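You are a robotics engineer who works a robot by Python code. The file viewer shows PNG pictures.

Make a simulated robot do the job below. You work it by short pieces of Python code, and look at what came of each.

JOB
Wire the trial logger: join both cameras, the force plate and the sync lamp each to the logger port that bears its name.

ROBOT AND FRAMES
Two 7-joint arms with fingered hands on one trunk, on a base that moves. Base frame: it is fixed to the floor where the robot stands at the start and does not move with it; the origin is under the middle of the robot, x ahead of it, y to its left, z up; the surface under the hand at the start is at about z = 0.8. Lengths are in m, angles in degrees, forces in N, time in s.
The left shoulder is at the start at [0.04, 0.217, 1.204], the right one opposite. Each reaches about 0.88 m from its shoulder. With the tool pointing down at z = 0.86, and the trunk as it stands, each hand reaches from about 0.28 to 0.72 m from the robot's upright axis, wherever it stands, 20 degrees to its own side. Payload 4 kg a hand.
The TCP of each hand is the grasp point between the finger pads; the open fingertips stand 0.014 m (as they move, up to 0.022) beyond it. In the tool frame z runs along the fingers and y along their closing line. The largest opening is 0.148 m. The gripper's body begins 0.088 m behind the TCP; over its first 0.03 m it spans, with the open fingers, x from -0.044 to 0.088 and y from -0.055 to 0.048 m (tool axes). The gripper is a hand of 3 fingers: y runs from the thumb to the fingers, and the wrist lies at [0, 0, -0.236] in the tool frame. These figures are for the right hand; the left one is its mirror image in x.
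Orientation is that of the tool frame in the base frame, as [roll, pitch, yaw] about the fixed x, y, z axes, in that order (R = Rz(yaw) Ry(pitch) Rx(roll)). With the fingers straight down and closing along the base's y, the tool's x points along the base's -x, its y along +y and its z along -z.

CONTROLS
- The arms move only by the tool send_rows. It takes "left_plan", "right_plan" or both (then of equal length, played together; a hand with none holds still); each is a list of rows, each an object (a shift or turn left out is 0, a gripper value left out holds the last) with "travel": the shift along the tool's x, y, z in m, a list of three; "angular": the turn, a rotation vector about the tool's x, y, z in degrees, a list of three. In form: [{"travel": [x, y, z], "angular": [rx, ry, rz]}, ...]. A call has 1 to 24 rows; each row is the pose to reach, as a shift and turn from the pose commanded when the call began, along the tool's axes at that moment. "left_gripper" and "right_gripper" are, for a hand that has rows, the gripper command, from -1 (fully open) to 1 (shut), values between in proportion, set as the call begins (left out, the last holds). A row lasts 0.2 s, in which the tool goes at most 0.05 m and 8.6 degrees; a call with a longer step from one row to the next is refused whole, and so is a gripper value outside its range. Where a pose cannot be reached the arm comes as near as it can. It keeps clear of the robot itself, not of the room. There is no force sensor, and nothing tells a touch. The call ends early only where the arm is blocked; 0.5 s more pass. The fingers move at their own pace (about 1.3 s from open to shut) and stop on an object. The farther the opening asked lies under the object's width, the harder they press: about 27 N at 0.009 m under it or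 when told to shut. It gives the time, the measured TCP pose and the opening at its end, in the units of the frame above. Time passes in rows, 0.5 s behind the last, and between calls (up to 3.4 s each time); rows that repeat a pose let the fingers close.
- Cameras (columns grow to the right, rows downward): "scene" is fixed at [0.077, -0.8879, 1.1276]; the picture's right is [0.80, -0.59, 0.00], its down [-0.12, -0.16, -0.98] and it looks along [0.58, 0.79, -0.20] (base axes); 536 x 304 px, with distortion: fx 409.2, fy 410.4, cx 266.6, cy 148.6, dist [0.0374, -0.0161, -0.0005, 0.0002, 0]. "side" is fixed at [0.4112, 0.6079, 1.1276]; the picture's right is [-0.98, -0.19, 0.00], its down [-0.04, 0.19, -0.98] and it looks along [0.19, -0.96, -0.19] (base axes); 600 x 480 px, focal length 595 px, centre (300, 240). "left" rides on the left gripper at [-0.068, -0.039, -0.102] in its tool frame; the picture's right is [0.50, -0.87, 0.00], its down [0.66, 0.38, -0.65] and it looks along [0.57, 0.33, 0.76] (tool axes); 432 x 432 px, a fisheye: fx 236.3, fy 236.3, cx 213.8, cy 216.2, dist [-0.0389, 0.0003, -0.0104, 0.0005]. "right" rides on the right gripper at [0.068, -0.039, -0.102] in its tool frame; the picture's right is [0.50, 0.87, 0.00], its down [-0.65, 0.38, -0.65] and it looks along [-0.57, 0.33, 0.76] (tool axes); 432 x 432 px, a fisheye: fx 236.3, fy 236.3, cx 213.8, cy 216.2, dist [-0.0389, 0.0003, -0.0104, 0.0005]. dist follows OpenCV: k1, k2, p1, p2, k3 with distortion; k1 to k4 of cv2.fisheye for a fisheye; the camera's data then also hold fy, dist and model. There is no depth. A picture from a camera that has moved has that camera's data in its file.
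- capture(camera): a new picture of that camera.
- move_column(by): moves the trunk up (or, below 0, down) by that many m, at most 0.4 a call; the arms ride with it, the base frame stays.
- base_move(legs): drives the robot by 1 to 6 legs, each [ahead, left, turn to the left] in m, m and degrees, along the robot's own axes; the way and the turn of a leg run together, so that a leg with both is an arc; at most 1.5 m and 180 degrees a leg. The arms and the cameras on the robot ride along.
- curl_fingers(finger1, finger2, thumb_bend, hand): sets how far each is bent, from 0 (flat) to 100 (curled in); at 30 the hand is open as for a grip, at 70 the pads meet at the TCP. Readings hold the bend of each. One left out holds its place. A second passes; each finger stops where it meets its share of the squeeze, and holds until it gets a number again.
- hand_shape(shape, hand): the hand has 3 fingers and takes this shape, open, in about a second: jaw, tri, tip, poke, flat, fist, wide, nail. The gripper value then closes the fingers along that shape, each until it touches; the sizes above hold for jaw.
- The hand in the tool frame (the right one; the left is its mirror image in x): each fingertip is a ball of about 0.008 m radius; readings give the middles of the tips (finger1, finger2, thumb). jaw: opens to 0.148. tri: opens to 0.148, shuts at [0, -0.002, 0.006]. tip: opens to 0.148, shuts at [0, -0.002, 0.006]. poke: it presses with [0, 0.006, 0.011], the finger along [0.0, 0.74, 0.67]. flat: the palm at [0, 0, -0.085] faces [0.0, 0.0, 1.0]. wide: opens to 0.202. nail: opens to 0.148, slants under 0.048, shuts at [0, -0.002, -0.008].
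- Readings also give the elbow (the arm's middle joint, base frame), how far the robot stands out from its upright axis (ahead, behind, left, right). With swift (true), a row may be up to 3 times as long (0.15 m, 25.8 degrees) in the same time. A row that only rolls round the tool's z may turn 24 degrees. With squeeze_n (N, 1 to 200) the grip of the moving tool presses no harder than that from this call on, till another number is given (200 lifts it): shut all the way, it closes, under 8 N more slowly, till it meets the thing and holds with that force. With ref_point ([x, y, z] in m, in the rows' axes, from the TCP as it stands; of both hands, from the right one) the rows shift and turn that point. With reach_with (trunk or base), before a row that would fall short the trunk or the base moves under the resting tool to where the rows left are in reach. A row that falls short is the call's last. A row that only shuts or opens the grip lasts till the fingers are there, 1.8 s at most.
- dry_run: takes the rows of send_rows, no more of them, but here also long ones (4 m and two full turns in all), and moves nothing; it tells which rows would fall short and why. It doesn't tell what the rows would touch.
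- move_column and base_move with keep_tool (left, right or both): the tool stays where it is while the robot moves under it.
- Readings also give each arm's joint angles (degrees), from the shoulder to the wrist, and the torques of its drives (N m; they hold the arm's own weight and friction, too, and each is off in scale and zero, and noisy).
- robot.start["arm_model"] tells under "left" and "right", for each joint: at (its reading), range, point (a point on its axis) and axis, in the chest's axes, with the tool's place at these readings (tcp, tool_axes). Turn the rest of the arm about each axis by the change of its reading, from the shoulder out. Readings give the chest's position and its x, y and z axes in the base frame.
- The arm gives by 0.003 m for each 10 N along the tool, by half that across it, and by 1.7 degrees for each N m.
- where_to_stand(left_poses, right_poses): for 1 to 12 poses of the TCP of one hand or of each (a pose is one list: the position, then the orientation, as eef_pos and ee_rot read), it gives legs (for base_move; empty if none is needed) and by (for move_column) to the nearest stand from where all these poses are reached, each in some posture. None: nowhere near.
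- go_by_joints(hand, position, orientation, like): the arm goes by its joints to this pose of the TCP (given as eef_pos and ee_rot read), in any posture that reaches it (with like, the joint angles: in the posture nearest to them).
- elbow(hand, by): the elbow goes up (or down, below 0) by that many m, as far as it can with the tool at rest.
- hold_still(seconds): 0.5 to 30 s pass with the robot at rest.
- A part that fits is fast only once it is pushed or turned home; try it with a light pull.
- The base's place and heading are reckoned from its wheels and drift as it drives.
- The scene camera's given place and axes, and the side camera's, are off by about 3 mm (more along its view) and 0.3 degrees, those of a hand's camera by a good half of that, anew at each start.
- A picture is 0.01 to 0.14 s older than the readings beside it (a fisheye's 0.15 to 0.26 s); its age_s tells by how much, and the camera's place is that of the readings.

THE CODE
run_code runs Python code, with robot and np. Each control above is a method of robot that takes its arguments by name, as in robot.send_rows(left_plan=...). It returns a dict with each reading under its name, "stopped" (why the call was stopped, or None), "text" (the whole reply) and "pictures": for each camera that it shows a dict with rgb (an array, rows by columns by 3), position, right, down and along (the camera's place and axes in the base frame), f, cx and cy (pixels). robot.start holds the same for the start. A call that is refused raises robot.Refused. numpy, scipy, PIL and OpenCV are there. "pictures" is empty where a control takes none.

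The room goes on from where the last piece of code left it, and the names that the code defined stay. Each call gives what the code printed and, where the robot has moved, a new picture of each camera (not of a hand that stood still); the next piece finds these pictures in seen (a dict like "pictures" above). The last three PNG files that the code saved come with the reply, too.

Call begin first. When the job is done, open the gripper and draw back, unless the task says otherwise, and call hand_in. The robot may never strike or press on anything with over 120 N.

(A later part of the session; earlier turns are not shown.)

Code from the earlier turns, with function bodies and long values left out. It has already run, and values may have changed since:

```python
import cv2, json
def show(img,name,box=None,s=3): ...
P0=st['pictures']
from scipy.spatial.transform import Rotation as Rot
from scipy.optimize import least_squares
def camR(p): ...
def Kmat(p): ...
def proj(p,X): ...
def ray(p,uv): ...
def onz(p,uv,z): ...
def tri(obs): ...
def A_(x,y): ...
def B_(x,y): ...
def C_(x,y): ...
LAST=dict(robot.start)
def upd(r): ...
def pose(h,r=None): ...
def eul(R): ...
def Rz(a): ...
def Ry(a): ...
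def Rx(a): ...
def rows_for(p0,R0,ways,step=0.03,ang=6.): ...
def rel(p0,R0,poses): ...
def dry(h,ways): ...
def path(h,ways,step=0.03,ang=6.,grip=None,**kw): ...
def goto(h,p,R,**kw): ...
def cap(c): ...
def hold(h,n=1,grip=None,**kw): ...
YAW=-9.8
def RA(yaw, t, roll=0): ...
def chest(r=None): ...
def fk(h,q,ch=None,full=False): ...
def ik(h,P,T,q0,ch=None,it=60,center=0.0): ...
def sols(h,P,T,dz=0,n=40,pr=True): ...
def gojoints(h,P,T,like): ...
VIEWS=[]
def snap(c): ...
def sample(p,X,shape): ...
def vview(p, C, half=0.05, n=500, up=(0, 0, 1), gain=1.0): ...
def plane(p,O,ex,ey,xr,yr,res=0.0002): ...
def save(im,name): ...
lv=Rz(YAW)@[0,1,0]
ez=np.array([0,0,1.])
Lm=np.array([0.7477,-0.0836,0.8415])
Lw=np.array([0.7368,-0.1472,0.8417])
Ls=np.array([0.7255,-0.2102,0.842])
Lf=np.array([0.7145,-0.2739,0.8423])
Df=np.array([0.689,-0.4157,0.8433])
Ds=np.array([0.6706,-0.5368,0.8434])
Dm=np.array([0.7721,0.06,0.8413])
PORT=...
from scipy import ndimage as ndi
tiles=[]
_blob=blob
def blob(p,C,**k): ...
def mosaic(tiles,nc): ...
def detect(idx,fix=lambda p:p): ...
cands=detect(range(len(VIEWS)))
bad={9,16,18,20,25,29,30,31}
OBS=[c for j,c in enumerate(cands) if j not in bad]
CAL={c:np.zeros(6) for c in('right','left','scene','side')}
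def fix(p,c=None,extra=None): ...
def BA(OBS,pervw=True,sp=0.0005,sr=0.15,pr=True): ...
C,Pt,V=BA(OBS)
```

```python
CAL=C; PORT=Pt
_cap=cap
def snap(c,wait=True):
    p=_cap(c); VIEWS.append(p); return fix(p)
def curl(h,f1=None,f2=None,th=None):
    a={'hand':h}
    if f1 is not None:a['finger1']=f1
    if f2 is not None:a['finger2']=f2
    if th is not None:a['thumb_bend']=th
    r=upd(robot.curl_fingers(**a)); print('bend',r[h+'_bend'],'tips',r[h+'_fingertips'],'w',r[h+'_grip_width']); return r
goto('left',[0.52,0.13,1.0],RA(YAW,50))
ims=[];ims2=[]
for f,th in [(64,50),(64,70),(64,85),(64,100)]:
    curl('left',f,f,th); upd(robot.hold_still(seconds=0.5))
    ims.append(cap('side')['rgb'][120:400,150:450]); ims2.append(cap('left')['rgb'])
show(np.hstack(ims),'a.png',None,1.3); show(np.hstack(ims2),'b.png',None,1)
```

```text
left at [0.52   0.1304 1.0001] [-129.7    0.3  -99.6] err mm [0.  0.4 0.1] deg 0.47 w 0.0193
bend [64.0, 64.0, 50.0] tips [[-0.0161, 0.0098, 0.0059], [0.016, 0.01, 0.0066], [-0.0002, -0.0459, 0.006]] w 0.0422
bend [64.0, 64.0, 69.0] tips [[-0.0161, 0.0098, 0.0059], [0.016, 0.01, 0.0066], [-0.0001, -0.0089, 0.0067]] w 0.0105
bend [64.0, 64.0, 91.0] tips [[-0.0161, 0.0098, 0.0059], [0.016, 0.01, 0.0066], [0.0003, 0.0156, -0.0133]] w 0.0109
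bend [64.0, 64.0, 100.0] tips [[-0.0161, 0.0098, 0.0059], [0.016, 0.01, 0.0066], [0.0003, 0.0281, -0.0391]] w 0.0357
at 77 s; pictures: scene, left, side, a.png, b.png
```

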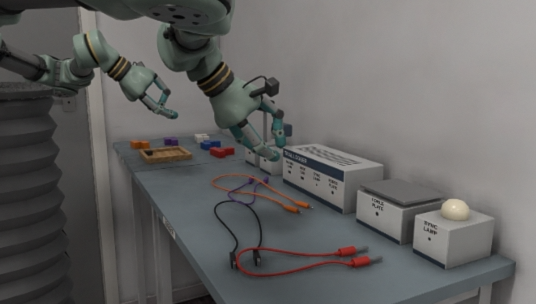

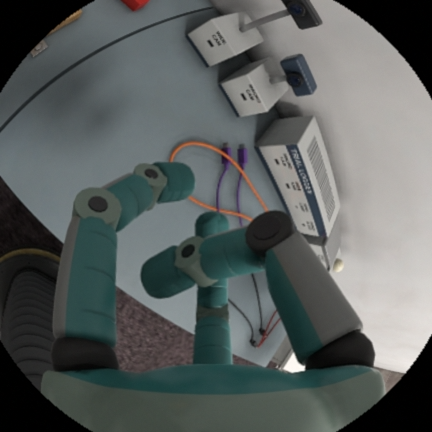

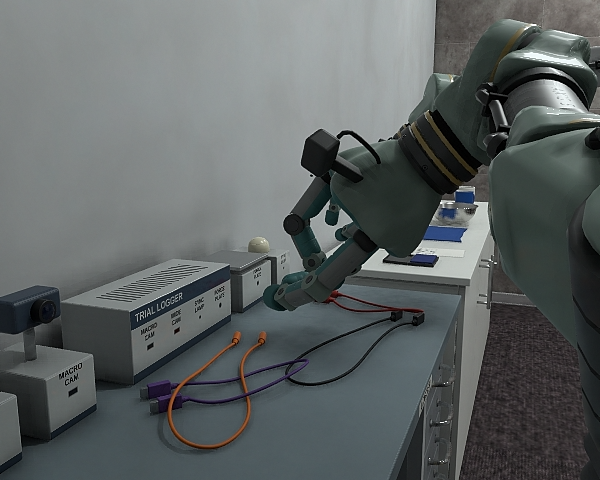

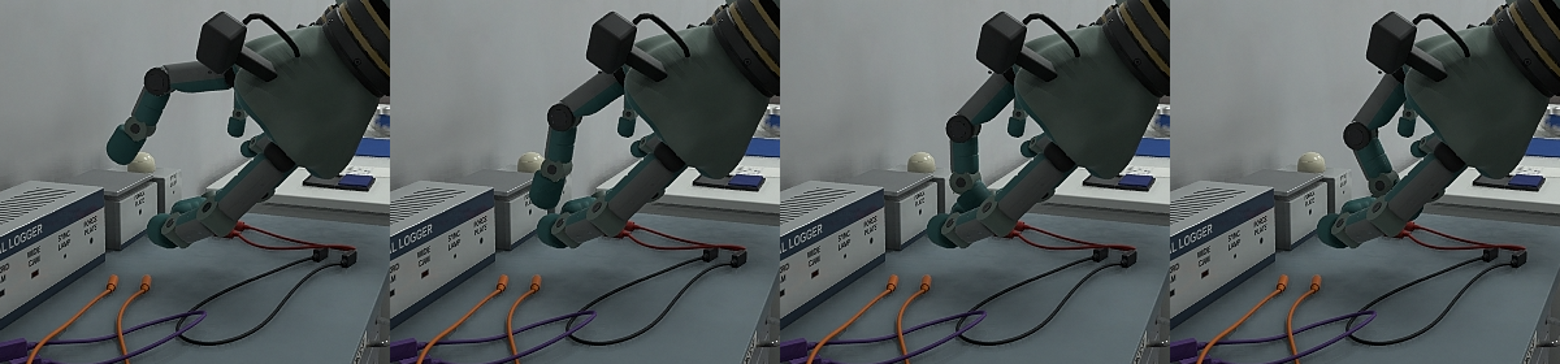

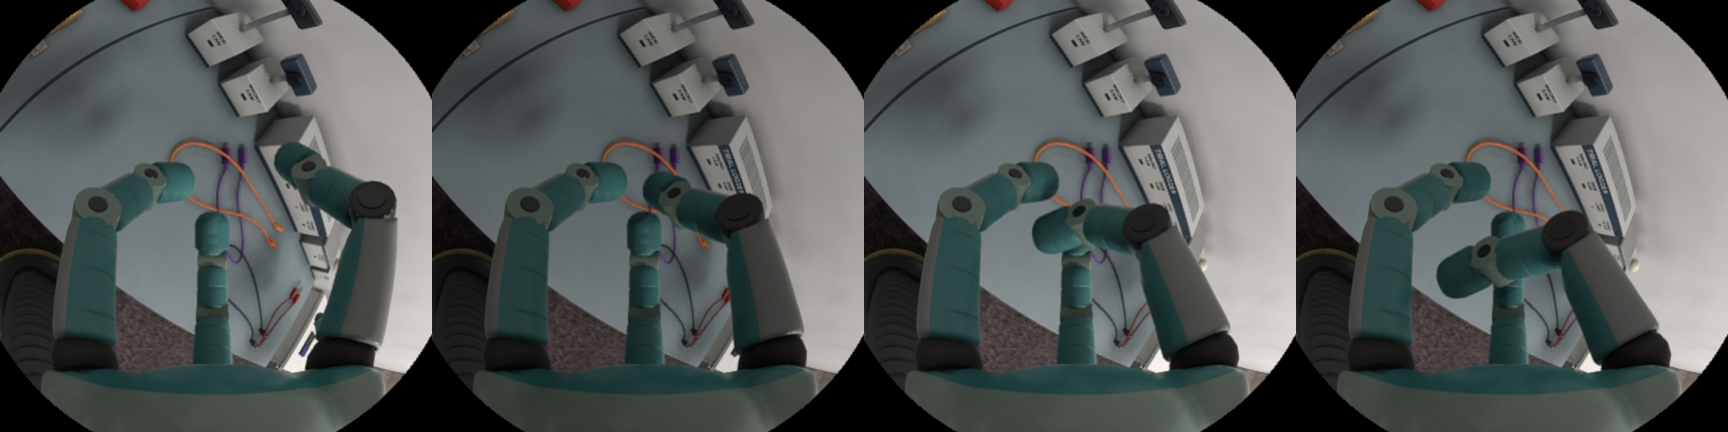

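```python
def toolcam(h):
    p=fix([v for v in VIEWS if v['cam']==h and 'tcp' in v][-1]); P,T=p['tcp']; q=dict(p)
    q['position']=T.T@(p['position']-P)
    for k in('right','down','along'): q[k]=T.T@p[k]
    return q
tc=toolcam('left'); print(tc['position'],toolcam('right')['position'])
def onplane(p,uv,O,n):
    d=ray(p,uv); return p['position']+d*((np.array(O)-p['position'])@n)/(d@n)
for nm,uv in [('k50',(373,195)),('d50',(310,167)),('k70',(741-432,211)),('d70',(674-432,193)),('k91',(1147-864,224)),('d91',(1082-864,212)),('k100',(269,232)),('d100',(189,250))]:
    print(nm,onplane(tc,uv,[-0.009,0,0],np.array([1.,0,0])))
# plug models: frame origin at body front face centre, x toward tip, z up (for flat plugs y is the wide way)
DIM={'red':dict(r=0.007,L=0.03,pr=0.0032,pl=0.028,br=0.0035,bl=0.01),'orange':dict(r=0.005,L=0.028,pr=0.00175,pl=0.014,br=0.003,bl=0.01),
     'usb':dict(w=0.016,h=0.008,L=0.028,pw=0.012,ph=0.0045,pl=0.011,br=0.003,bl=0.01)}
def parts(kind,D=None):
    D=D or DIM[kind]; a=np.linspace(0,2*np.pi,32,endpoint=False)
    cyl=lambda r,x0,x1,r1=None: np.array([[x,rr*np.cos(t),rr*np.sin(t)] for x,rr in((x0,r),(x1,r1 or r)) for t in a])
    box=lambda w,h,x0,x1: np.array([[x,y*w/2,z*h/2] for x in(x0,x1) for y,z in((1,1),(-1,1),(-1,-1),(1,-1))])
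    if kind=='usb': return [box(D['w'],D['h'],-D['L'],0),box(D['pw'],D['ph'],0,D['pl']),cyl(D['br'],-D['L']-D['bl'],-D['L'])]
    return [cyl(D['r'],-D['L'],0),cyl(D['pr'],0,D['pl']),cyl(D['br'],-D['L']-D['bl'],-D['L'])]
def vmap(p,C,half,n,up=(0,0,1)):
    C=np.array(C,float); d=C-p['position']; L=np.linalg.norm(d); d/=L
    r=np.cross(d,up); r/=np.linalg.norm(r); dn=np.cross(d,r)
    def f(X):
        Y=np.atleast_2d(X)-p['position']; s=L/(Y@d)
        return np.c_[(Y@r)*s,(Y@dn)*s]/half*(n/2)+(n-1)/2
    def inv(x,y): return proj(p,C+r*(x-(n-1)/2)/(n/2)*half+dn*(y-(n-1)/2)/(n/2)*half)[0]
    return f,inv
def overlay(p,kind,O,R,half=0.035,n=460,gain=1.3,C=None,marks=(),up=(0,0,1),draw=True):
    C=O-R[:,0]*0.005 if C is None else C
    im,_=vview(p,C,half,n,up,gain); im=np.ascontiguousarray(im); f,_=vmap(p,C,half,n,up)
    if draw:
      for V in parts(kind):
        uv=f(O+V@R.T); m=len(V)//2; I=lambda u:np.round(u*16).astype(np.int32)
        cv2.polylines(im,[cv2.convexHull(I(uv))],True,(0,255,0),1,cv2.LINE_AA,4)
        if m==4: cv2.polylines(im,[I(uv[:m]),I(uv[m:])],True,(0,255,0),1,cv2.LINE_AA,4)
    for X in marks:
        u=f(X)[0]; cv2.drawMarker(im,(int(round(u[0])),int(round(u[1]))),(255,255,0),cv2.MARKER_CROSS,12,1)
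    return im
def PR(yaw,pitch=0,roll=0): return Rz(yaw)@Ry(pitch)@Rx(roll)
V8,V9,V10=[fix(VIEWS[i]) for i in(8,9,10)]
T_=[]
for O in([0.588,-0.452,0.807],[0.579,-0.49,0.807]):
    for p in(V8,V9,V10): T_.append(overlay(p,'red',np.array(O),PR(-22)))
save(mosaic(T_,3),'a.png')
```

```text
[-0.0681 -0.0396 -0.1003] [ 0.0656 -0.037  -0.102 ]
k50 [-0.009  -0.0672 -0.0464]
d50 [-0.009  -0.0523 -0.017 ]
k70 [-0.009  -0.0435 -0.0409]
d70 [-0.009  -0.0198 -0.0143]
k91 [-0.009  -0.0331 -0.0419]
d91 [-0.009  -0.0074 -0.0201]
k100 [-0.009  -0.0276 -0.043 ]
d100 [-0.009   0.0067 -0.0363]
at 77 s; pictures: a.png
```

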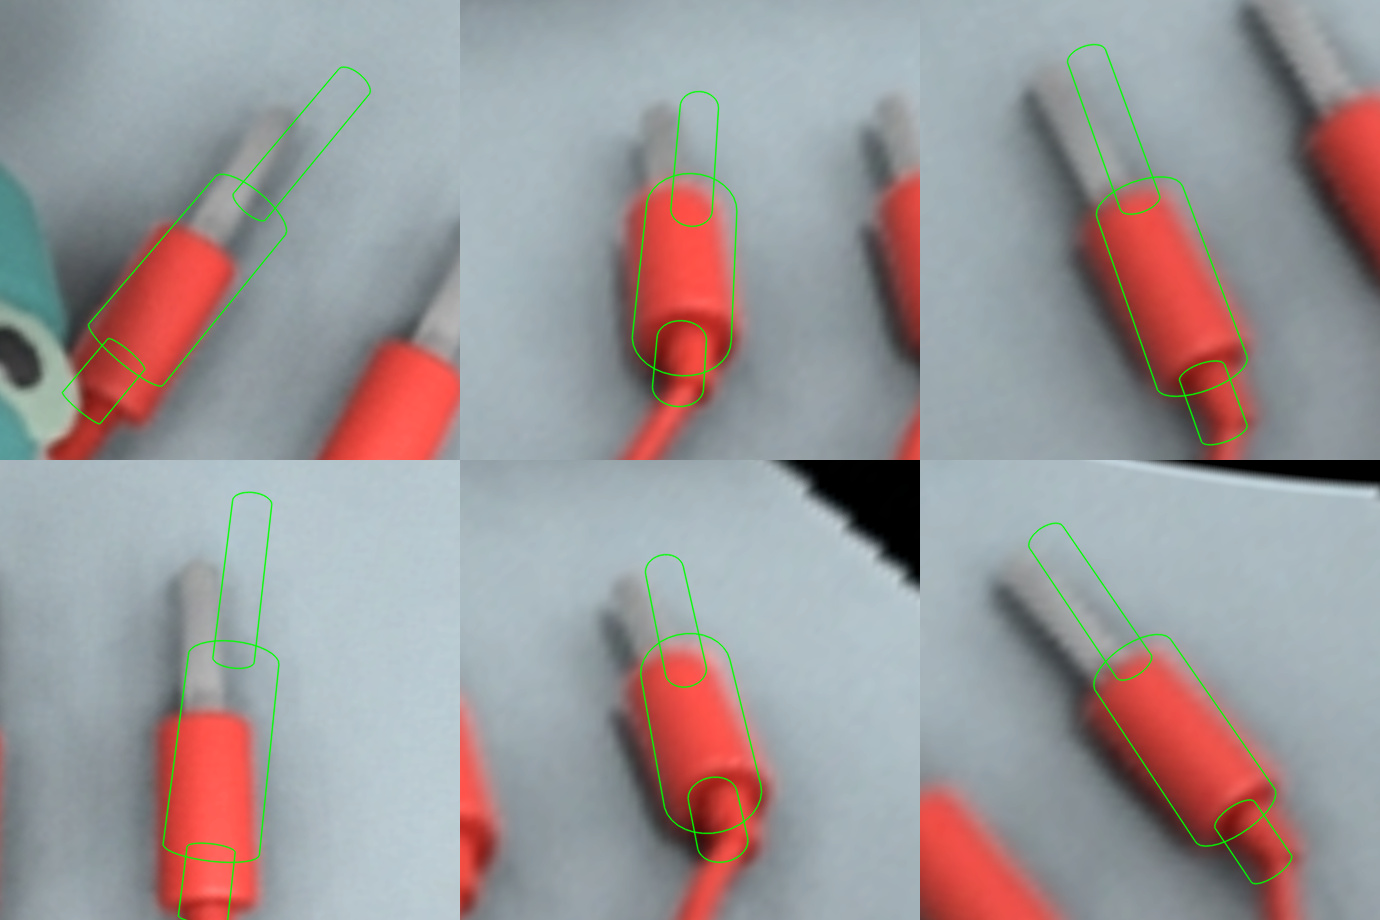

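```python
def snap(c,wait=True):
    if wait: upd(robot.hold_still(seconds=0.5))
    p=_cap(c); VIEWS.append(p); return fix(p)
def colness(rgb,col):
    f=rgb.astype(np.float32); r,g,b=f[...,0],f[...,1],f[...,2]; s=r+g+b+25
    if col=='red': return np.clip((r-(g+b)/2)/s*2.2,-0.05,1)
    if col=='orange': return np.clip((r-b)/s*2.0,-0.05,1)
    if col=='purple': return np.clip(((r+b)/2-g)/s*6,-0.05,1)
    if col=='black': return np.clip(1.3-s/260,0,1)
def tealmask(rgb):
    f=rgb.astype(np.float32); r,g,b=f[...,0],f[...,1],f[...,2]
    return ((g-r)/(r+g+b+20)>0.085)|(f.sum(2)<8)
def outline(p,kind,O,R,D,use,n=40):
    Vs=parts(kind,D); hull=[]; out=[]
    for V in Vs:
        uv=proj(p,O+V@R.T); idx=cv2.convexHull(uv.astype(np.float32),returnPoints=False)[:,0]; hull.append((uv,idx))
    for j in use:
        uv,idx=hull[j]; c=uv.mean(0)
        seg=[(idx[i],idx[(i+1)%len(idx)]) for i in range(len(idx))]
        ln=np.array([np.linalg.norm(uv[a]-uv[b]) for a,b in seg]); cum=np.r_[0,np.cumsum(ln)]
        for s in np.arange(0.5,cum[-1],1.2):
            i=np.searchsorted(cum,s)-1; a,b=seg[i]; t=(s-cum[i])/ln[i]; u=uv[a]*(1-t)+uv[b]*t
            if len(uv)==8 and min(t,1-t)*ln[i]<1.2: continue
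            if j==1 and Vs[1][a,0]*(1-t)+Vs[1][b,0]*t>D['pl']-0.003: continue
            tn=(uv[b]-uv[a])/ln[i]; nn=np.array([tn[1],-tn[0]]); nn*=np.sign(nn@(u-c))
            ok=True
            for k in range(3):
                if k==j or (j==0 and k==1): continue
                if cv2.pointPolygonTest(hull[k][0][hull[k][1]].astype(np.float32),(float(u[0]),float(u[1])),True)>-1.5: ok=False
            if ok: out.append((j,a,b,t,u,nn))
    return out
def fitplug(views,kind,col,O,R,free=(0,1,2,4,5),dims=(),use=(0,),ranges=(6,4,2.5,1.5,1.5),pr=True,extra=None,prior=None):
    D=dict(DIM[kind]); O=np.array(O,float); free=list(free)
    ch=[(colness(p['rgb'],col),p['rgb'].astype(np.float32).mean(2)/255,ndi.binary_dilation(tealmask(p['rgb']),iterations=1).astype(np.float32)) for p in views]
    def app(x):
        d=np.zeros(6); d[free]=x[:len(free)]; D2=dict(D)
        for k,v in zip(dims,x[len(free):]): D2[k]=D[k]+v*1e-3
        return O+R@d[:3]*1e-3,R@Rot.from_rotvec(d[3:],degrees=True).as_matrix(),D2
    for rg in ranges:
        M=[]
        for p,(c,g,tm) in zip(views,ch):
            m=[]
            for j,a,b,t,u,nn in outline(p,kind,O,R,D,use):
                s=np.arange(-rg-1,rg+1.01,0.25); xy=u+s[:,None]*nn
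                S=lambda im: ndi.map_coordinates(im,[xy[:,1],xy[:,0]],order=1,mode='nearest')
                pf=S(c) if j==0 else S(g)
                gr=(pf[:-8]-pf[8:]); gr=gr if j==0 else np.abs(gr); ss=s[4:-4]; i=gr.argmax()
                if gr[i]<(0.12 if j==0 else 0.04) or i in(0,len(gr)-1): continue
                if S(tm)[max(0,i-2):i+11].max()>0.3: continue
                lo,hi=max(0,i-3),i+4; w=np.clip(gr[lo:hi]-0.8*gr[i],0,None)
                m.append((j,a,b,t,u+nn*(w@ss[lo:hi]/w.sum()),nn))
            M.append(m)
        def res(x):
            O2,R2,D2=app(x); Vs=parts(kind,D2); r=[]
            for p,m in zip(views,M):
                if not m: continue
                X=np.array([Vs[j][a]*(1-t)+Vs[j][b]*t for j,a,b,t,_,_ in m]); uv=proj(p,O2+X@R2.T)
                r.append(((uv-np.array([e[4] for e in m]))*np.array([e[5] for e in m])).sum(1))
            if extra: r.append(np.atleast_1d(extra(O2,R2,D2)))
            r.append(x*0.03); return np.concatenate(r)
        s=least_squares(res,np.zeros(len(free)+len(dims)),loss='cauchy',f_scale=max(0.35,rg/5),diff_step=None)
        O,R,D=app(s.x)
    if pr:
        cov=np.linalg.inv(s.jac.T@s.jac)*0.25
        print('O',O,'ypr',np.round(Rot.from_matrix(R).as_euler('ZYX',degrees=True),1),{k:round(D[k]*1000,2) for k in dims},'n',[len(m) for m in M],'med %.2f'%np.median(np.abs(s.fun)),'sd',np.round(np.sqrt(np.diag(cov)),2))
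    return O,R,D
curl('left',64,64,100)
curl('right',60,60,100)
RV=[]
for P,T in [([0.55,-0.46,0.875],RA(-20,50)),([0.60,-0.42,0.87],RA(-60,45)),([0.585,-0.45,0.87],RA(0,25)@Rz(20))]:
    goto('right',P,T,step=0.025); RV.append(snap('right')); print(LAST['right_joint angles'])
T_=[];RED=[]
for O in([0.586,-0.449,0.807],[0.577,-0.487,0.807]):
    O,R,D=fitplug(RV+[V9,V10],'red','red',O,PR(-17),dims=('r','L')); RED.append((O,R))
    for p in RV: T_.append(overlay(p,'red',O,R))
save(mosaic(T_,3),'a.png')
```

```text
bend [64.0, 64.0, 100.0] tips [[-0.0161, 0.0098, 0.0059], [0.016, 0.01, 0.0066], [0.0003, 0.0281, -0.0391]] w 0.0356
bend [60.0, 60.0, 100.0] tips [[0.0226, 0.0135, 0.0063], [-0.0224, 0.0134, 0.0059], [0.0002, 0.0275, -0.038]] w 0.0371
right at [ 0.549  -0.4623  0.8727] [-129.9    0.1 -109.9] err mm [-1.  -2.3 -2.3] deg 0.17 w 0.0375
[76.4, 70.7, -107.9, 110.7, 31.9, -63.6, -65.5]
right at [ 0.6023 -0.42    0.87  ] [-134.9    0.1 -150.2] err mm [2.3 0.  0. ] deg 0.25 w 0.0375
[78.0, 43.3, -102.0, 88.4, 72.2, -105.9, -29.4]
right at [ 0.5848 -0.4497  0.8708] [-156.4    8.1 -108. ] err mm [-0.2  0.3  0.8] deg 0.34 w 0.0371
[78.1, 63.6, -94.8, 86.8, 88.7, -60.7, -113.9]
O [ 0.5872 -0.4469  0.8087] ypr [-13.9   0.1   0.1] {'r': np.float64(6.82), 'L': np.float64(27.03)} n [71, 66, 14, 31, 48] med 0.30 sd [0.16 0.14 0.31 1.19 0.54 0.07 0.35]
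O [ 0.578  -0.4861  0.8043] ypr [-14.3  -2.5  -0.1] {'r': np.float64(7.43), 'L': np.float64(26.08)} n [10, 66, 81, 46, 46] med 0.36 sd [0.16 0.12 0.4  1.3  0.4  0.05 0.3 ]
at 87 s; pictures: scene, right, side, a.png
```

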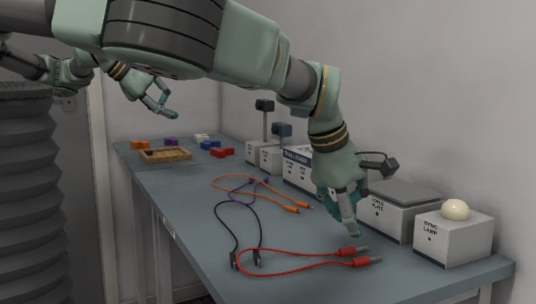

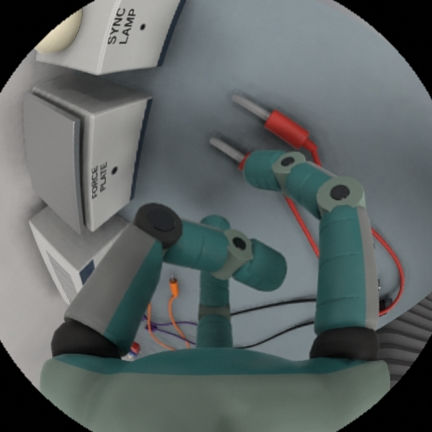

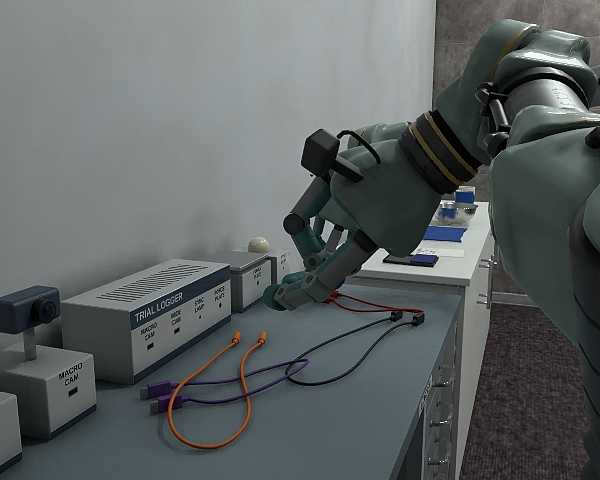

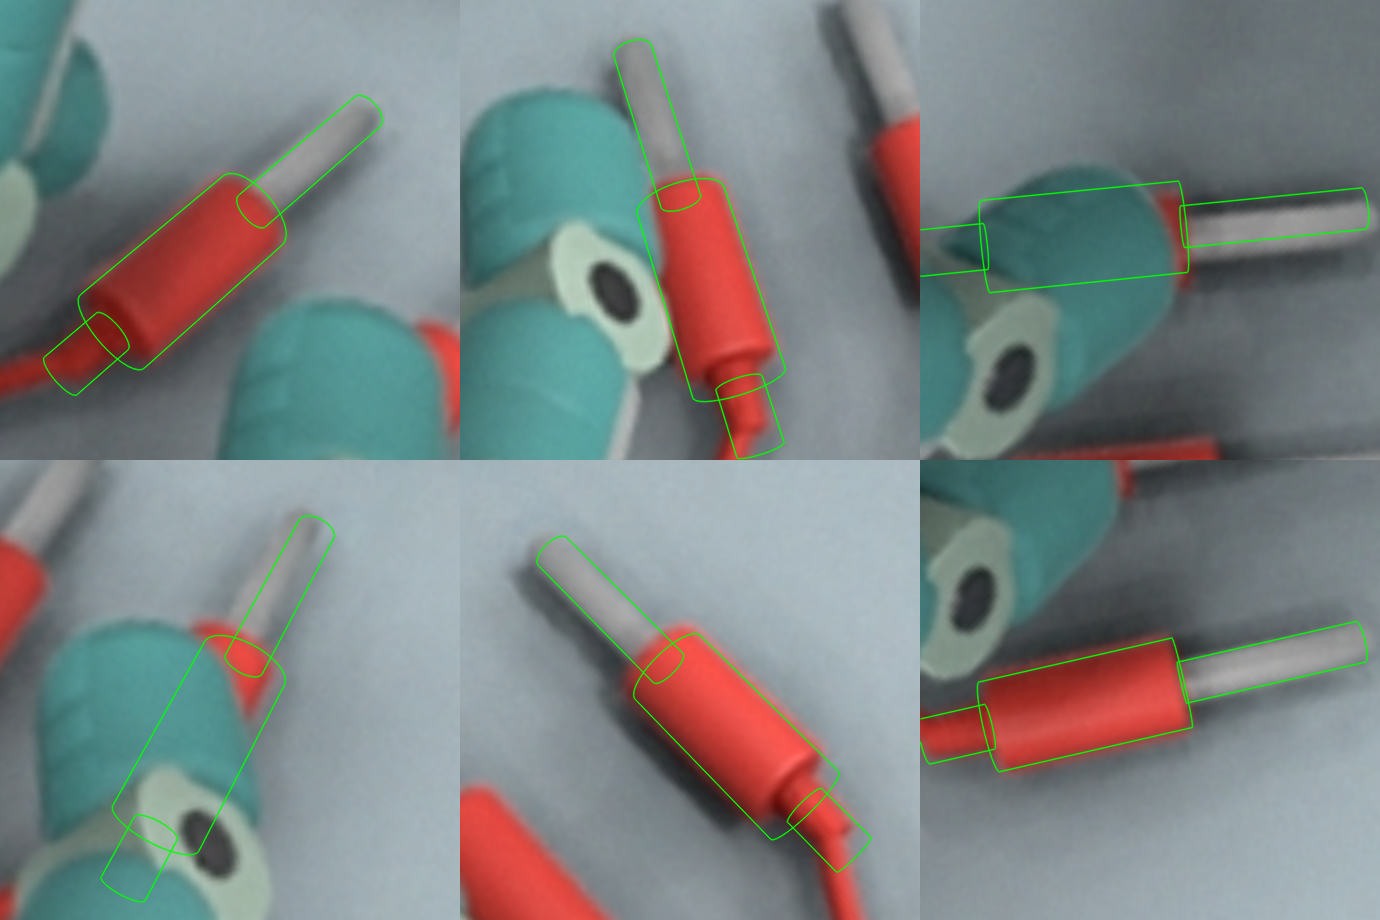

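```python
DIM['red'].update(r=0.0066,L=0.0265,pl=0.030,br=0.003)
ZT=0.800
def pinchpt(w): 
    x=w/2+0.008; return np.array([0,0.605*x+0.0002,0.006])
def tcp_for(Pp,T,w): return np.array(Pp,float)-T@pinchpt(w)
def tips(h):
    P,T=pose(h); return P+np.array(LAST[h+'_fingertips'])@T.T
def nudge(h,dp=(0,0,0),dR=None,about=None,step=0.01,ang=4,pr=True,rep=0,**kw):
    P,T=pose(h); dp=np.array(dp,float); T2=T if dR is None else dR@T
    n=max(1,int(np.ceil(max(np.linalg.norm(dp)/step,0 if dR is None else np.degrees(Rot.from_matrix(dR).magnitude())/ang))))
    c=P if about is None else np.array(about,float); rv=np.zeros(3) if dR is None else Rot.from_matrix(dR).as_rotvec()
    poses=[]
    for i in range(1,n+1):
        Ri=Rot.from_rotvec(rv*i/n).as_matrix(); poses.append((c+Ri@(P-c)+dp*i/n,Ri@T))
    poses+=poses[-1:]*rep
    p0,R0=P,T
    while poses:
        ch,poses=poses[:24],poses[24:]
        r=upd(robot.send_rows(**{h+'_plan':rel(p0,R0,ch)},**kw)); p0,R0=ch[-1]
        if r.get('stopped'): break
    P1,T1=pose(h)
    if pr: print(h,'moved mm',np.round((P1-P)*1000,1),'asked',np.round((p0-P)*1000,1),'at',P1,np.round(eul(T1),1))
    return r
def settle(h,P,T,tol=0.0007,n=2):
    for i in range(n):
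        p,R=pose(h)
        if np.linalg.norm(P-p)<tol and np.degrees(Rot.from_matrix(T@R.T).magnitude())<0.5: break
        nudge(h,P-p,T@R.T,pr=False)
    print(h,'settled',np.round((pose(h)[0]-P)*1000,1))
O,R=RED[0]; O=O.copy(); O[2]=ZT+0.0066; R=PR(-14)
T=RA(-14,50); Pp=O-0.017*R[:,0]; Pp[2]=ZT+0.028
goto('right',tcp_for(Pp+[0,0,0.02],T,0.013),T,step=0.02); curl('right',62.5,62.5,100)
goto('right',tcp_for(Pp,T,0.013),T,step=0.01); settle('right',tcp_for(Pp,T,0.013),T)
p=snap('right'); print(tips('right'))
O,R,D=fitplug([p],'red','red',O,R,free=(0,1,5),use=(0,1))
save(np.hstack([overlay(p,'red',O,R,0.05,700,marks=tips('right'))]),'a.png')
```

```text
right at [ 0.5723 -0.4427  0.8591] [-129.9    0.2 -103.9] err mm [0.5 0.4 0.4] deg 0.24 w 0.0371
bend [62.0, 62.0, 100.0] tips [[0.0191, 0.0109, 0.0059], [-0.0199, 0.011, 0.0063], [-0.0004, 0.0296, -0.0376]] w 0.0369
right at [ 0.5713 -0.4419  0.8374] [-130.1    0.2 -104. ] err mm [-0.5  1.2 -1.3] deg 0.22 w 0.0368
right settled [-0.3  0.1  2.3]
[[ 0.5644 -0.461   0.8288]
 [ 0.5742 -0.4233  0.8286]
 [ 0.5252 -0.4311  0.8427]]
O [ 0.5876 -0.4469  0.8066] ypr [-15.3   0.    0. ] {} n [81] med 0.20 sd [0.12 0.08 0.31]
at 93 s; pictures: scene, right, side, a.png
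```

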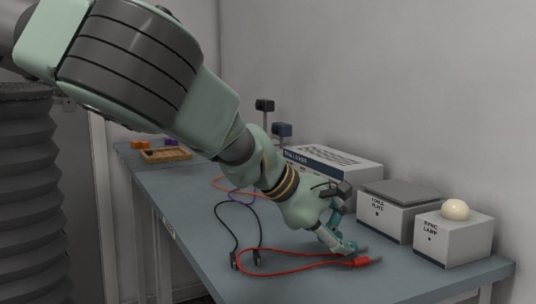

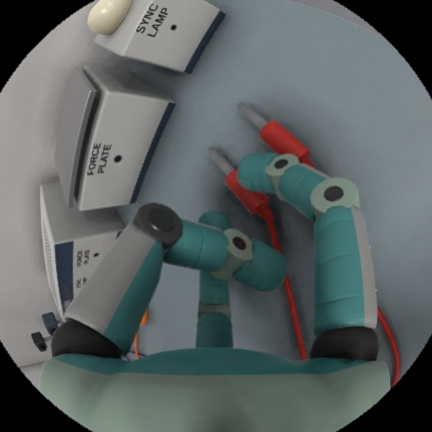

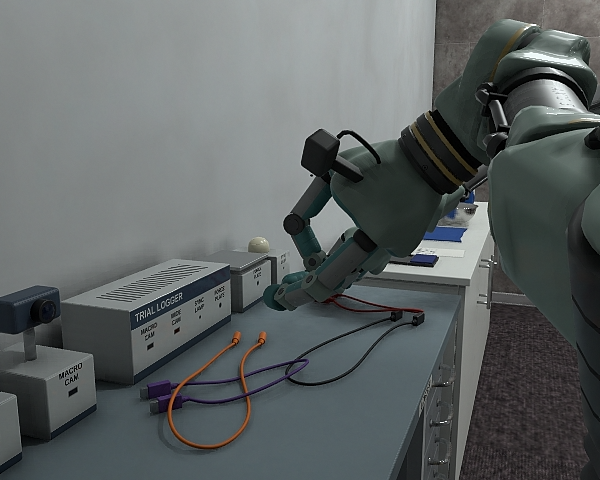

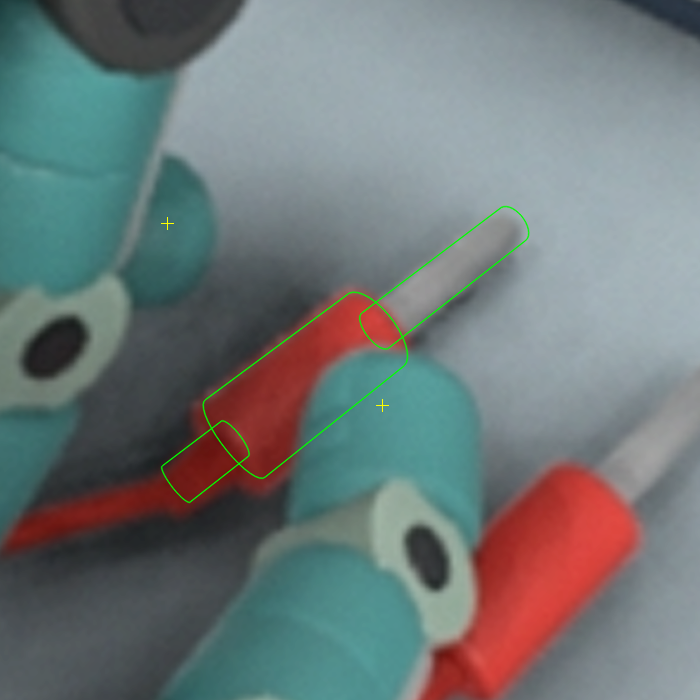

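```python
def st(h): return (pose(h)[0],LAST['chest position'],LAST['trunk travel left (down, up)'],LAST[h+'_joint angles'])
print(*st('right'))
for d in [(0,0,0),(0,0,0),(0,0,.001),(0,0,.001),(0,0,-.001),(0,0,-.001),(0,.001,0),(0,.001,0),(0,-.001,0),(0,-.001,0)]:
    P=pose('right')[0]; nudge('right',d,pr=False); a=pose('right')[0]; upd(robot.hold_still(seconds=0.5)); print(d,np.round((a-P)*1000,1),np.round((pose('right')[0]-P)*1000,1),*st('right'))
```

```text
[ 0.5715 -0.4432  0.841 ] [0.0044, -0.0017, 1.2035] [-0.375, 0.131] [62.6, 67.1, -94.2, 103.8, 27.9, -55.8, -74.8]
(0, 0, 0) [-0.1 -0.1 -0.1] [-0.1 -0.1 -0.1] [ 0.5714 -0.4433  0.8409] [0.0044, -0.0018, 1.2035] [-0.375, 0.131] [62.6, 67.1, -94.2, 103.9, 27.9, -55.8, -74.8]
(0, 0, 0) [0.1 0.1 0. ] [0.1 0.1 0. ] [ 0.5715 -0.4432  0.8409] [0.0044, -0.0017, 1.2035] [-0.375, 0.131] [62.6, 67.1, -94.2, 103.9, 27.9, -55.8, -74.8]
(0, 0, 0.001) [1.9 0.8 1.1] [1.6 1.2 1.4] [ 0.5731 -0.442   0.8423] [0.0044, -0.0018, 1.2035] [-0.375, 0.131] [62.7, 67.0, -94.2, 103.9, 28.0, -56.0, -74.8]
(0, 0, 0.001) [-1.3 -1.9  1.1] [-1.3 -1.9  1.2] [ 0.5718 -0.4439  0.8435] [0.0045, -0.0017, 1.2035] [-0.375, 0.131] [62.9, 67.3, -94.2, 104.2, 28.3, -56.0, -75.1]
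(0, 0, -0.001) [-0.1  0.3 -2. ] [-0.1  0.3 -2.1] [ 0.5717 -0.4436  0.8414] [0.0044, -0.0018, 1.2035] [-0.375, 0.131] [62.7, 67.3, -94.1, 104.1, 28.0, -55.9, -74.9]
(0, 0, -0.001) [0. 0. 0.] [ 1.2  0.  -0.1] [ 0.5729 -0.4436  0.8413] [0.0044, -0.0018, 1.2035] [-0.375, 0.131] [62.6, 67.2, -94.2, 104.0, 27.9, -55.8, -74.9]
(0, 0.001, 0) [-2.3  1.6  0.7] [-2.4  1.6  0.7] [ 0.5705 -0.442   0.842 ] [0.0044, -0.0018, 1.2035] [-0.375, 0.131] [62.6, 67.3, -94.1, 104.3, 27.9, -56.0, -74.8]
(0, 0.001, 0) [ 0.7 -0.2 -0.8] [ 0.5 -0.3 -1. ] [ 0.571  -0.4423  0.841 ] [0.0044, -0.0017, 1.2035] [-0.375, 0.131] [62.6, 67.1, -94.1, 104.3, 28.0, -56.3, -74.7]
(0, -0.001, 0) [ 0.9  0.3 -0.3] [ 0.9  0.2 -0.3] [ 0.5719 -0.4421  0.8407] [0.0044, -0.0017, 1.2035] [-0.375, 0.131] [62.6, 67.3, -94.1, 104.3, 28.0, -56.2, -74.8]
(0, -0.001, 0) [ 0.1 -1.5  0.5] [-0.2 -1.5  0.8] [ 0.5717 -0.4436  0.8415] [0.0044, -0.0018, 1.2035] [-0.375, 0.131] [62.5, 67.2, -94.1, 104.1, 27.9, -55.9, -74.9]
at 104 s; pictures: scene, side
```

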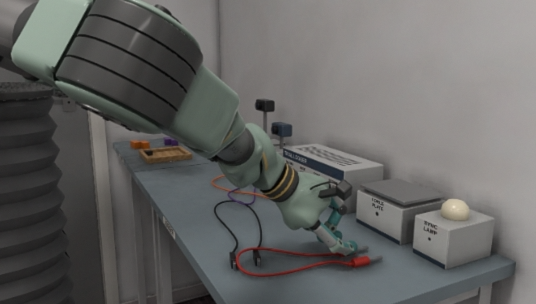

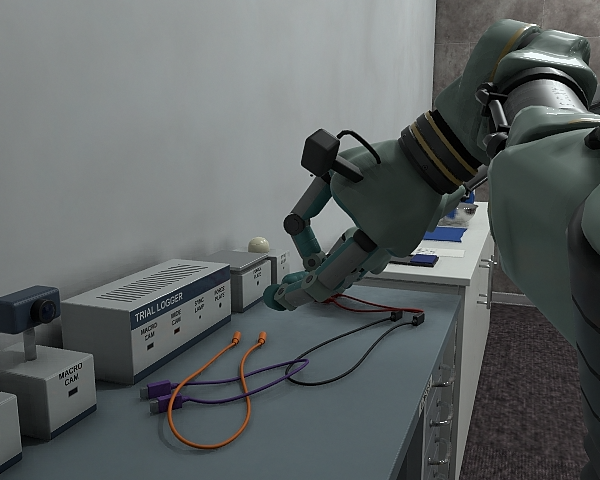

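```python
P_,T_0=pose('right'); p0=snap('right')
def portuv(p,k):
    u,_=blob(p,PORT[k]); return u
base={k:portuv(p0,k) for k in('Df','Ds')}; cum=np.zeros(3)
for d in [(0,0,.001),(0,0,.001),(0,0,-.001),(0,0,-.001),(0,.001,0),(0,.001,0),(0,-.001,0),(0,-.001,0),(0,0.0004,0),(0,0.0004,0),(0,-0.0008,0)]:
    nudge('right',d,pr=False); cum+=d; p=snap('right')
    q=dict(p0); q['position']=p0['position']+cum
    print(cum*1000,'read',np.round((pose('right')[0]-P_)*1000,1),[ (np.round(portuv(p,k)-base[k],2),np.round(proj(q,PORT[k])[0]-proj(p0,PORT[k])[0],2)) for k in base])
```

```text
[0. 0. 1.] read [0.8 0.9 0.4] [(array([1.25, 0.44]), array([ 0.95, -0.01])), (array([1.3 , 0.85]), array([1. , 0.4]))]
[0. 0. 2.] read [-0.3 -0.9  2.7] [(array([2.48, 0.85]), array([ 1.9 , -0.03])), (array([2.63, 1.67]), array([2. , 0.8]))]
[0. 0. 1.] read [ 1.   0.2 -1. ] [(array([0.88, 0.26]), array([ 0.95, -0.01])), (array([1.09, 0.32]), array([1. , 0.4]))]
[0. 0. 0.] read [ 0.3 -0.6 -1.1] [(array([0.2 , 0.79]), array([0., 0.])), (array([0.31, 0.45]), array([0., 0.]))]
[0. 1. 0.] read [-0.7  1.3 -0.3] [(array([ 0.42, -1.44]), array([ 0.21, -1.  ])), (array([ 0.81, -1.43]), array([ 0.48, -1.02]))]
[0. 2. 0.] read [-0.3  2.8  0.2] [(array([ 0.93, -2.13]), array([ 0.43, -1.99])), (array([ 1.55, -2.06]), array([ 0.96, -2.04]))]
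[0. 1. 0.] read [-0.2  1.9 -0.9] [(array([ 0.55, -1.21]), array([ 0.21, -1.  ])), (array([ 1.08, -1.43]), array([ 0.48, -1.02]))]
[0. 0. 0.] read [-1.2  0.9 -0.9] [(array([ 0.67, -0.98]), array([0., 0.])), (array([ 1.14, -1.14]), array([0., 0.]))]
[0.  0.4 0. ] read [ 0.  -0.2  1.4] [(array([ 0.46, -0.89]), array([ 0.08, -0.4 ])), (array([ 0.49, -0.46]), array([ 0.19, -0.41]))]
[0.  0.8 0. ] read [-0.9  0.8  0.4] [(array([ 0.94, -1.99]), array([ 0.17, -0.8 ])), (array([ 1.3, -1.5]), array([ 0.38, -0.82]))]
[0. 0. 0.] read [-1.4  0.8 -1.6] [(array([-0.79, -0.6 ]), array([0., 0.])), (array([-1.23, -0.04]), array([0., 0.]))]
at 117 s; pictures: scene, side
```

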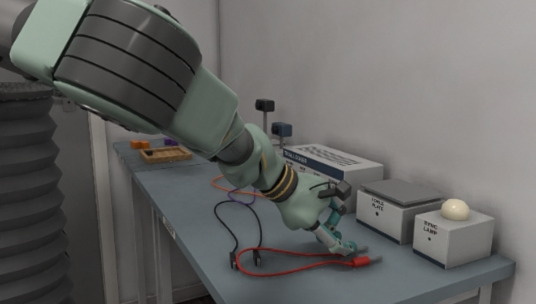

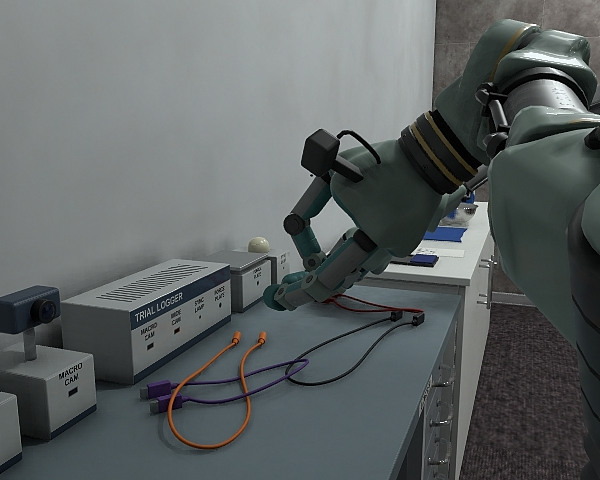

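```python
CMD={h:pose(h) for h in('left','right')}; NUP={'left':1,'right':1}
CMD['right']=(P_+np.array([-0.3,0.65,-0.3])*1e-3,T_0); NUP['right']=6
def blend(A,B,g): return A[0]+(B[0]-A[0])*g, Rot.from_rotvec(Rot.from_matrix(B[1]@A[1].T).as_rotvec()*g).as_matrix()@A[1]
def run(h,poses,free=True,grip=None,pr=True,**kw):
    while poses:
        ch,poses=poses[:24],poses[24:]
        a={h+'_plan':rel(*CMD[h],ch)}
        if grip is not None: a[h+'_gripper']=grip
        r=upd(robot.send_rows(**a,**kw)); CMD[h]=ch[-1]
        p1,R1=pose(h); e=p1-CMD[h][0]; ea=np.degrees(Rot.from_matrix(R1@CMD[h][1].T).as_rotvec())
        if r.get('stopped') or np.linalg.norm(e)>(0.008 if free else 0.02) or np.linalg.norm(ea)>(3 if free else 8):
            print('SHORT!',e,ea,[l for l in r['text'].split('\n') if 'short' in l or 'block' in l]); CMD[h]=pose(h); NUP[h]=1; raise RuntimeError('short')
        if free:
            NUP[h]+=1; CMD[h]=blend(CMD[h],pose(h),max(1/NUP[h],0.15))
    if pr: print(h,'cmd',CMD[h][0],'read-cmd',np.round(e*1000,1),np.round(ea,1))
    return r
def path(h,ways,step=0.025,ang=6.,rep=0,**kw):
    ps=rows_for(*CMD[h],ways,step,ang); return run(h,ps+ps[-1:]*rep,**kw)
def goto(h,p,R=None,**kw): return path(h,[(np.array(p,float),CMD[h][1] if R is None else R)],**kw)
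def nudge(h,dp=(0,0,0),dR=None,about=None,step=0.01,ang=4,rep=0,**kw):
    P,T=CMD[h]; dp=np.array(dp,float); rv=np.zeros(3) if dR is None else Rot.from_matrix(dR).as_rotvec()
    n=max(1,int(np.ceil(max(np.linalg.norm(dp)/step,np.degrees(np.linalg.norm(rv))/ang)-1e-6)))
    c=P if about is None else np.array(about,float); ps=[]
    for i in range(1,n+1):
        Ri=Rot.from_rotvec(rv*i/n).as_matrix(); ps.append((c+Ri@(P-c)+dp*i/n,Ri@T))
    return run(h,ps+ps[-1:]*rep,**kw)
def est(h,g=0.45): return blend(CMD[h],pose(h),g)
def snap(c,wait=True,g=0.45):
    if wait: upd(robot.hold_still(seconds=0.5))
    p=_cap(c)
    if c in CMD:
        P,T=p['tcp']; P2,T2=est(c,g); M=T2@T.T
        p['position']=P2+M@(p['position']-P)
        for k in('right','down','along'): p[k]=M@p[k]
        p['tcp']=(P2,T2)
    VIEWS.append(p); return fix(p)
def tips(h):
    P,T=est(h); return P+np.array(LAST[h+'_fingertips'])@T.T
def dry(h,ways):
    r=robot.dry_run(**{h+'_plan':rel(*CMD[h],[(np.array(p,float),R) for p,R in ways])}); print(r['text'].split('\n')[0]); return r
T=RA(-15,50); Pp=O-0.0175*R[:,0]; Pp[2]=ZT+0.028
goto('right',tcp_for(Pp,T,0.013),T)
for z in (0.016,0.013,0.011,0.010,0.009,0.008):
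    Pp[2]=ZT+z; goto('right',tcp_for(Pp,T,0.013),T,step=0.005,free=z>0.012); print(z,LAST['right_joint torques'],LAST['right_fingertips'][:2])
p=snap('right'); print(tips('right'))
save(np.hstack([overlay(p,'red',O,R,0.05,700,marks=tips('right')),overlay(snap('scene'),'red',O,R,0.07,700,draw=False)]),'a.png')
```

```text
right cmd [ 0.5717 -0.4428  0.8388] read-cmd [-1.2 -1.5  0.7] [-0.3 -0.   0. ]
right cmd [ 0.572  -0.4424  0.8268] read-cmd [0.6 1.  0.8] [-0.3 -0.   0. ]
0.016 [12.46, 5.22, 6.57, 0.86, -0.59, -0.21, 0.02] [[0.0191, 0.0109, 0.0059], [-0.0199, 0.011, 0.0063]]
right cmd [ 0.5717 -0.4423  0.8238] read-cmd [-1.1  1.5  0.7] [-0.3 -0.   0.1]
0.013 [12.15, 5.19, 6.34, 0.72, -0.43, -0.19, 0.01] [[0.0191, 0.0109, 0.0059], [-0.0199, 0.011, 0.0063]]
right cmd [ 0.5719 -0.4425  0.8217] read-cmd [0.7 0.6 0.7] [-0.5  0.   0.1]
0.011 [12.11, 5.1, 6.42, 0.58, -0.55, -0.09, 0.06] [[0.0181, 0.0116, 0.0058], [-0.0199, 0.011, 0.0063]]
right cmd [ 0.5719 -0.4425  0.8207] read-cmd [0.8 0.5 1.2] [-0.5  0.   0.1]
0.01 [11.83, 5.35, 6.17, 0.54, -0.48, -0.03, 0.03] [[0.0194, 0.0114, 0.0052], [-0.0199, 0.011, 0.0063]]
right cmd [ 0.5719 -0.4425  0.8197] read-cmd [0.3 2.1 1.5] [-0.5  0.   0.1]
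0.009 [11.29, 5.37, 5.65, 0.4, -0.25, -0.11, 0.01] [[0.0194, 0.0114, 0.0052], [-0.0199, 0.011, 0.0063]]
right cmd [ 0.5719 -0.4425  0.8187] read-cmd [-0.4  0.6  3.3] [-0.3 -0.1  0.1]
0.008 [9.56, 5.64, 4.2, 0.13, 0.15, 0.1, -0.06] [[0.0205, 0.012, 0.0055], [-0.0199, 0.0118, 0.0059]]
[[ 0.5637 -0.4607  0.8079]
 [ 0.5754 -0.4238  0.8076]
 [ 0.5254 -0.4304  0.8226]]
at 124 s; pictures: scene, right, side, a.png
```

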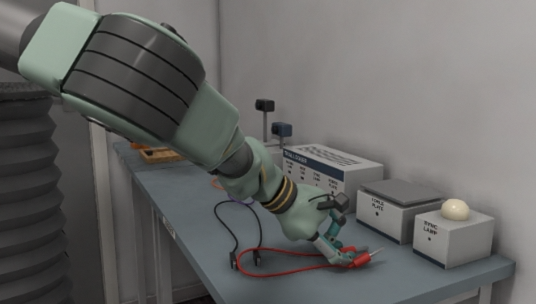

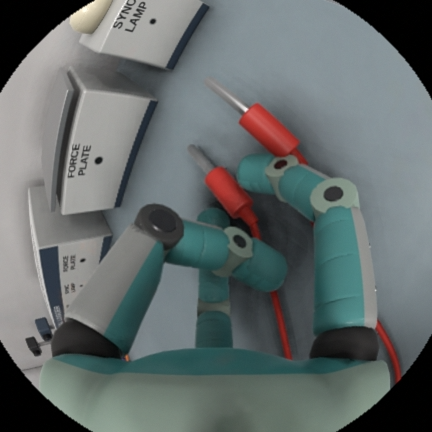

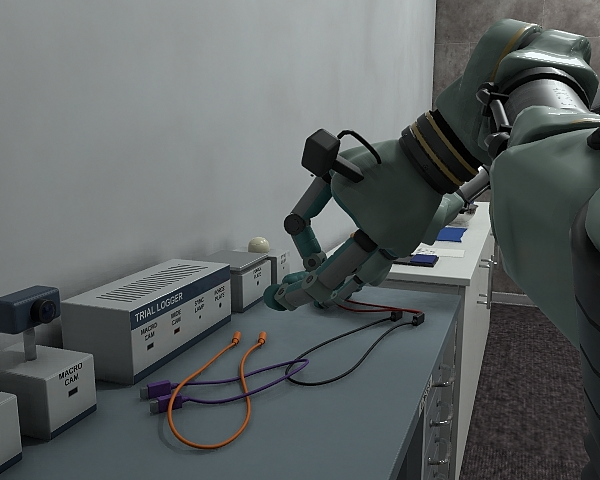

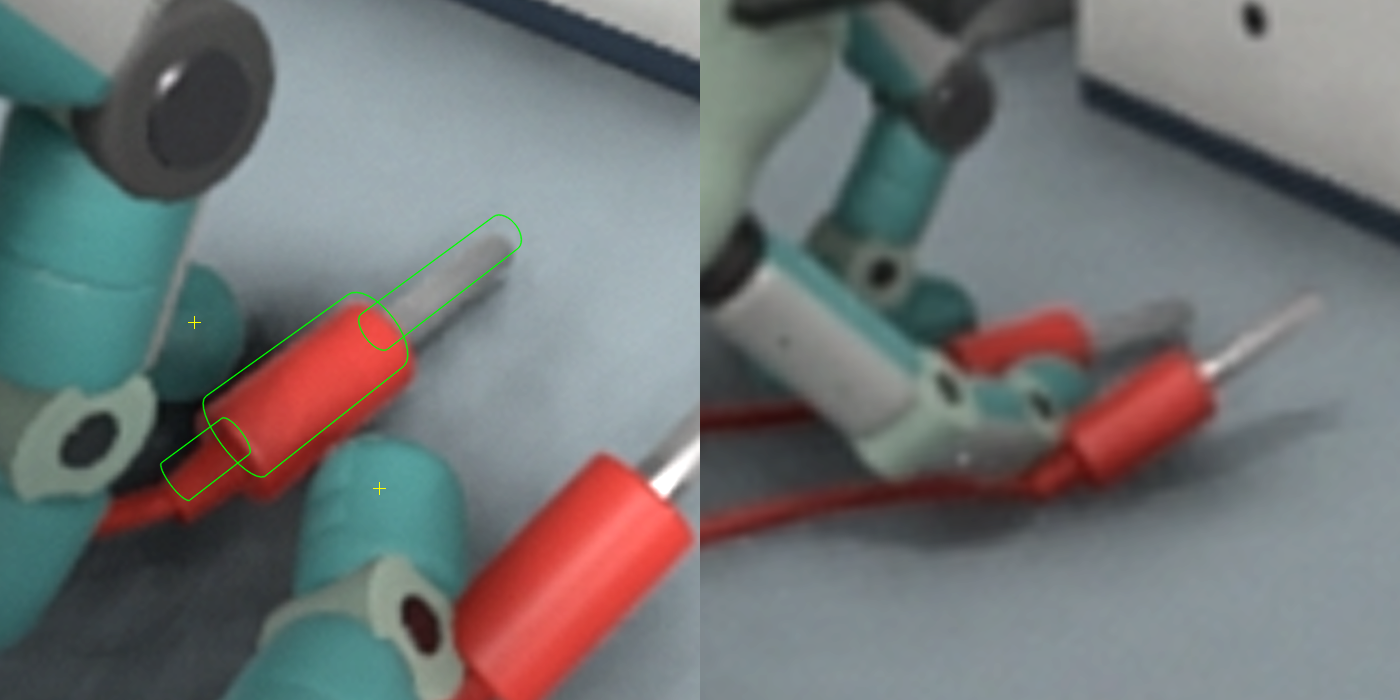

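```python
nudge('right',(0,0,0.0015),free=False); print(LAST['right_joint torques'])
curl('right',72,72); print(LAST['right_joint torques'])
p1=snap('right'); s1=snap('scene')
nudge('right',(0,0,0.016),step=0.004,free=False); print(LAST['right_bend'],LAST['right_fingertips'],LAST['right_joint torques'])
p2=snap('right'); s2=snap('scene')
save(mosaic([overlay(q,'red',O+d,R,hh,500,draw=False) for q,d,hh in((p1,0,0.04),(s1,0,0.06),(p2,ez*0.016,0.04),(s2,ez*0.016,0.06))],2),'a.png')
```

```text
right cmd [ 0.5719 -0.4425  0.8202] read-cmd [ 0.3 -0.6  0.9] [-0.4  0.   0. ]
[11.32, 5.09, 5.7, 0.78, -0.34, -0.1, 0.02]
bend [72.0, 62.0, 100.0] tips [[0.0049, -0.0002, 0.0046], [-0.019, 0.0072, 0.0105], [-0.0004, 0.029, -0.039]] w 0.0369
[12.41, 5.14, 5.97, 0.81, -0.37, 0.06, -0.01]
right cmd [ 0.5719 -0.4425  0.8362] read-cmd [-1.5  0.2 -1. ] [-0.4  0.   0. ]
[72.0, 61.0, 100.0] [[0.0044, 0.0034, 0.0042], [-0.021, 0.0074, 0.0106], [-0.0004, 0.029, -0.039]] [13.23, 5.91, 6.89, 1.23, -0.51, -0.2, -0.05]
at 129 s; pictures: scene, right, side, a.png
```

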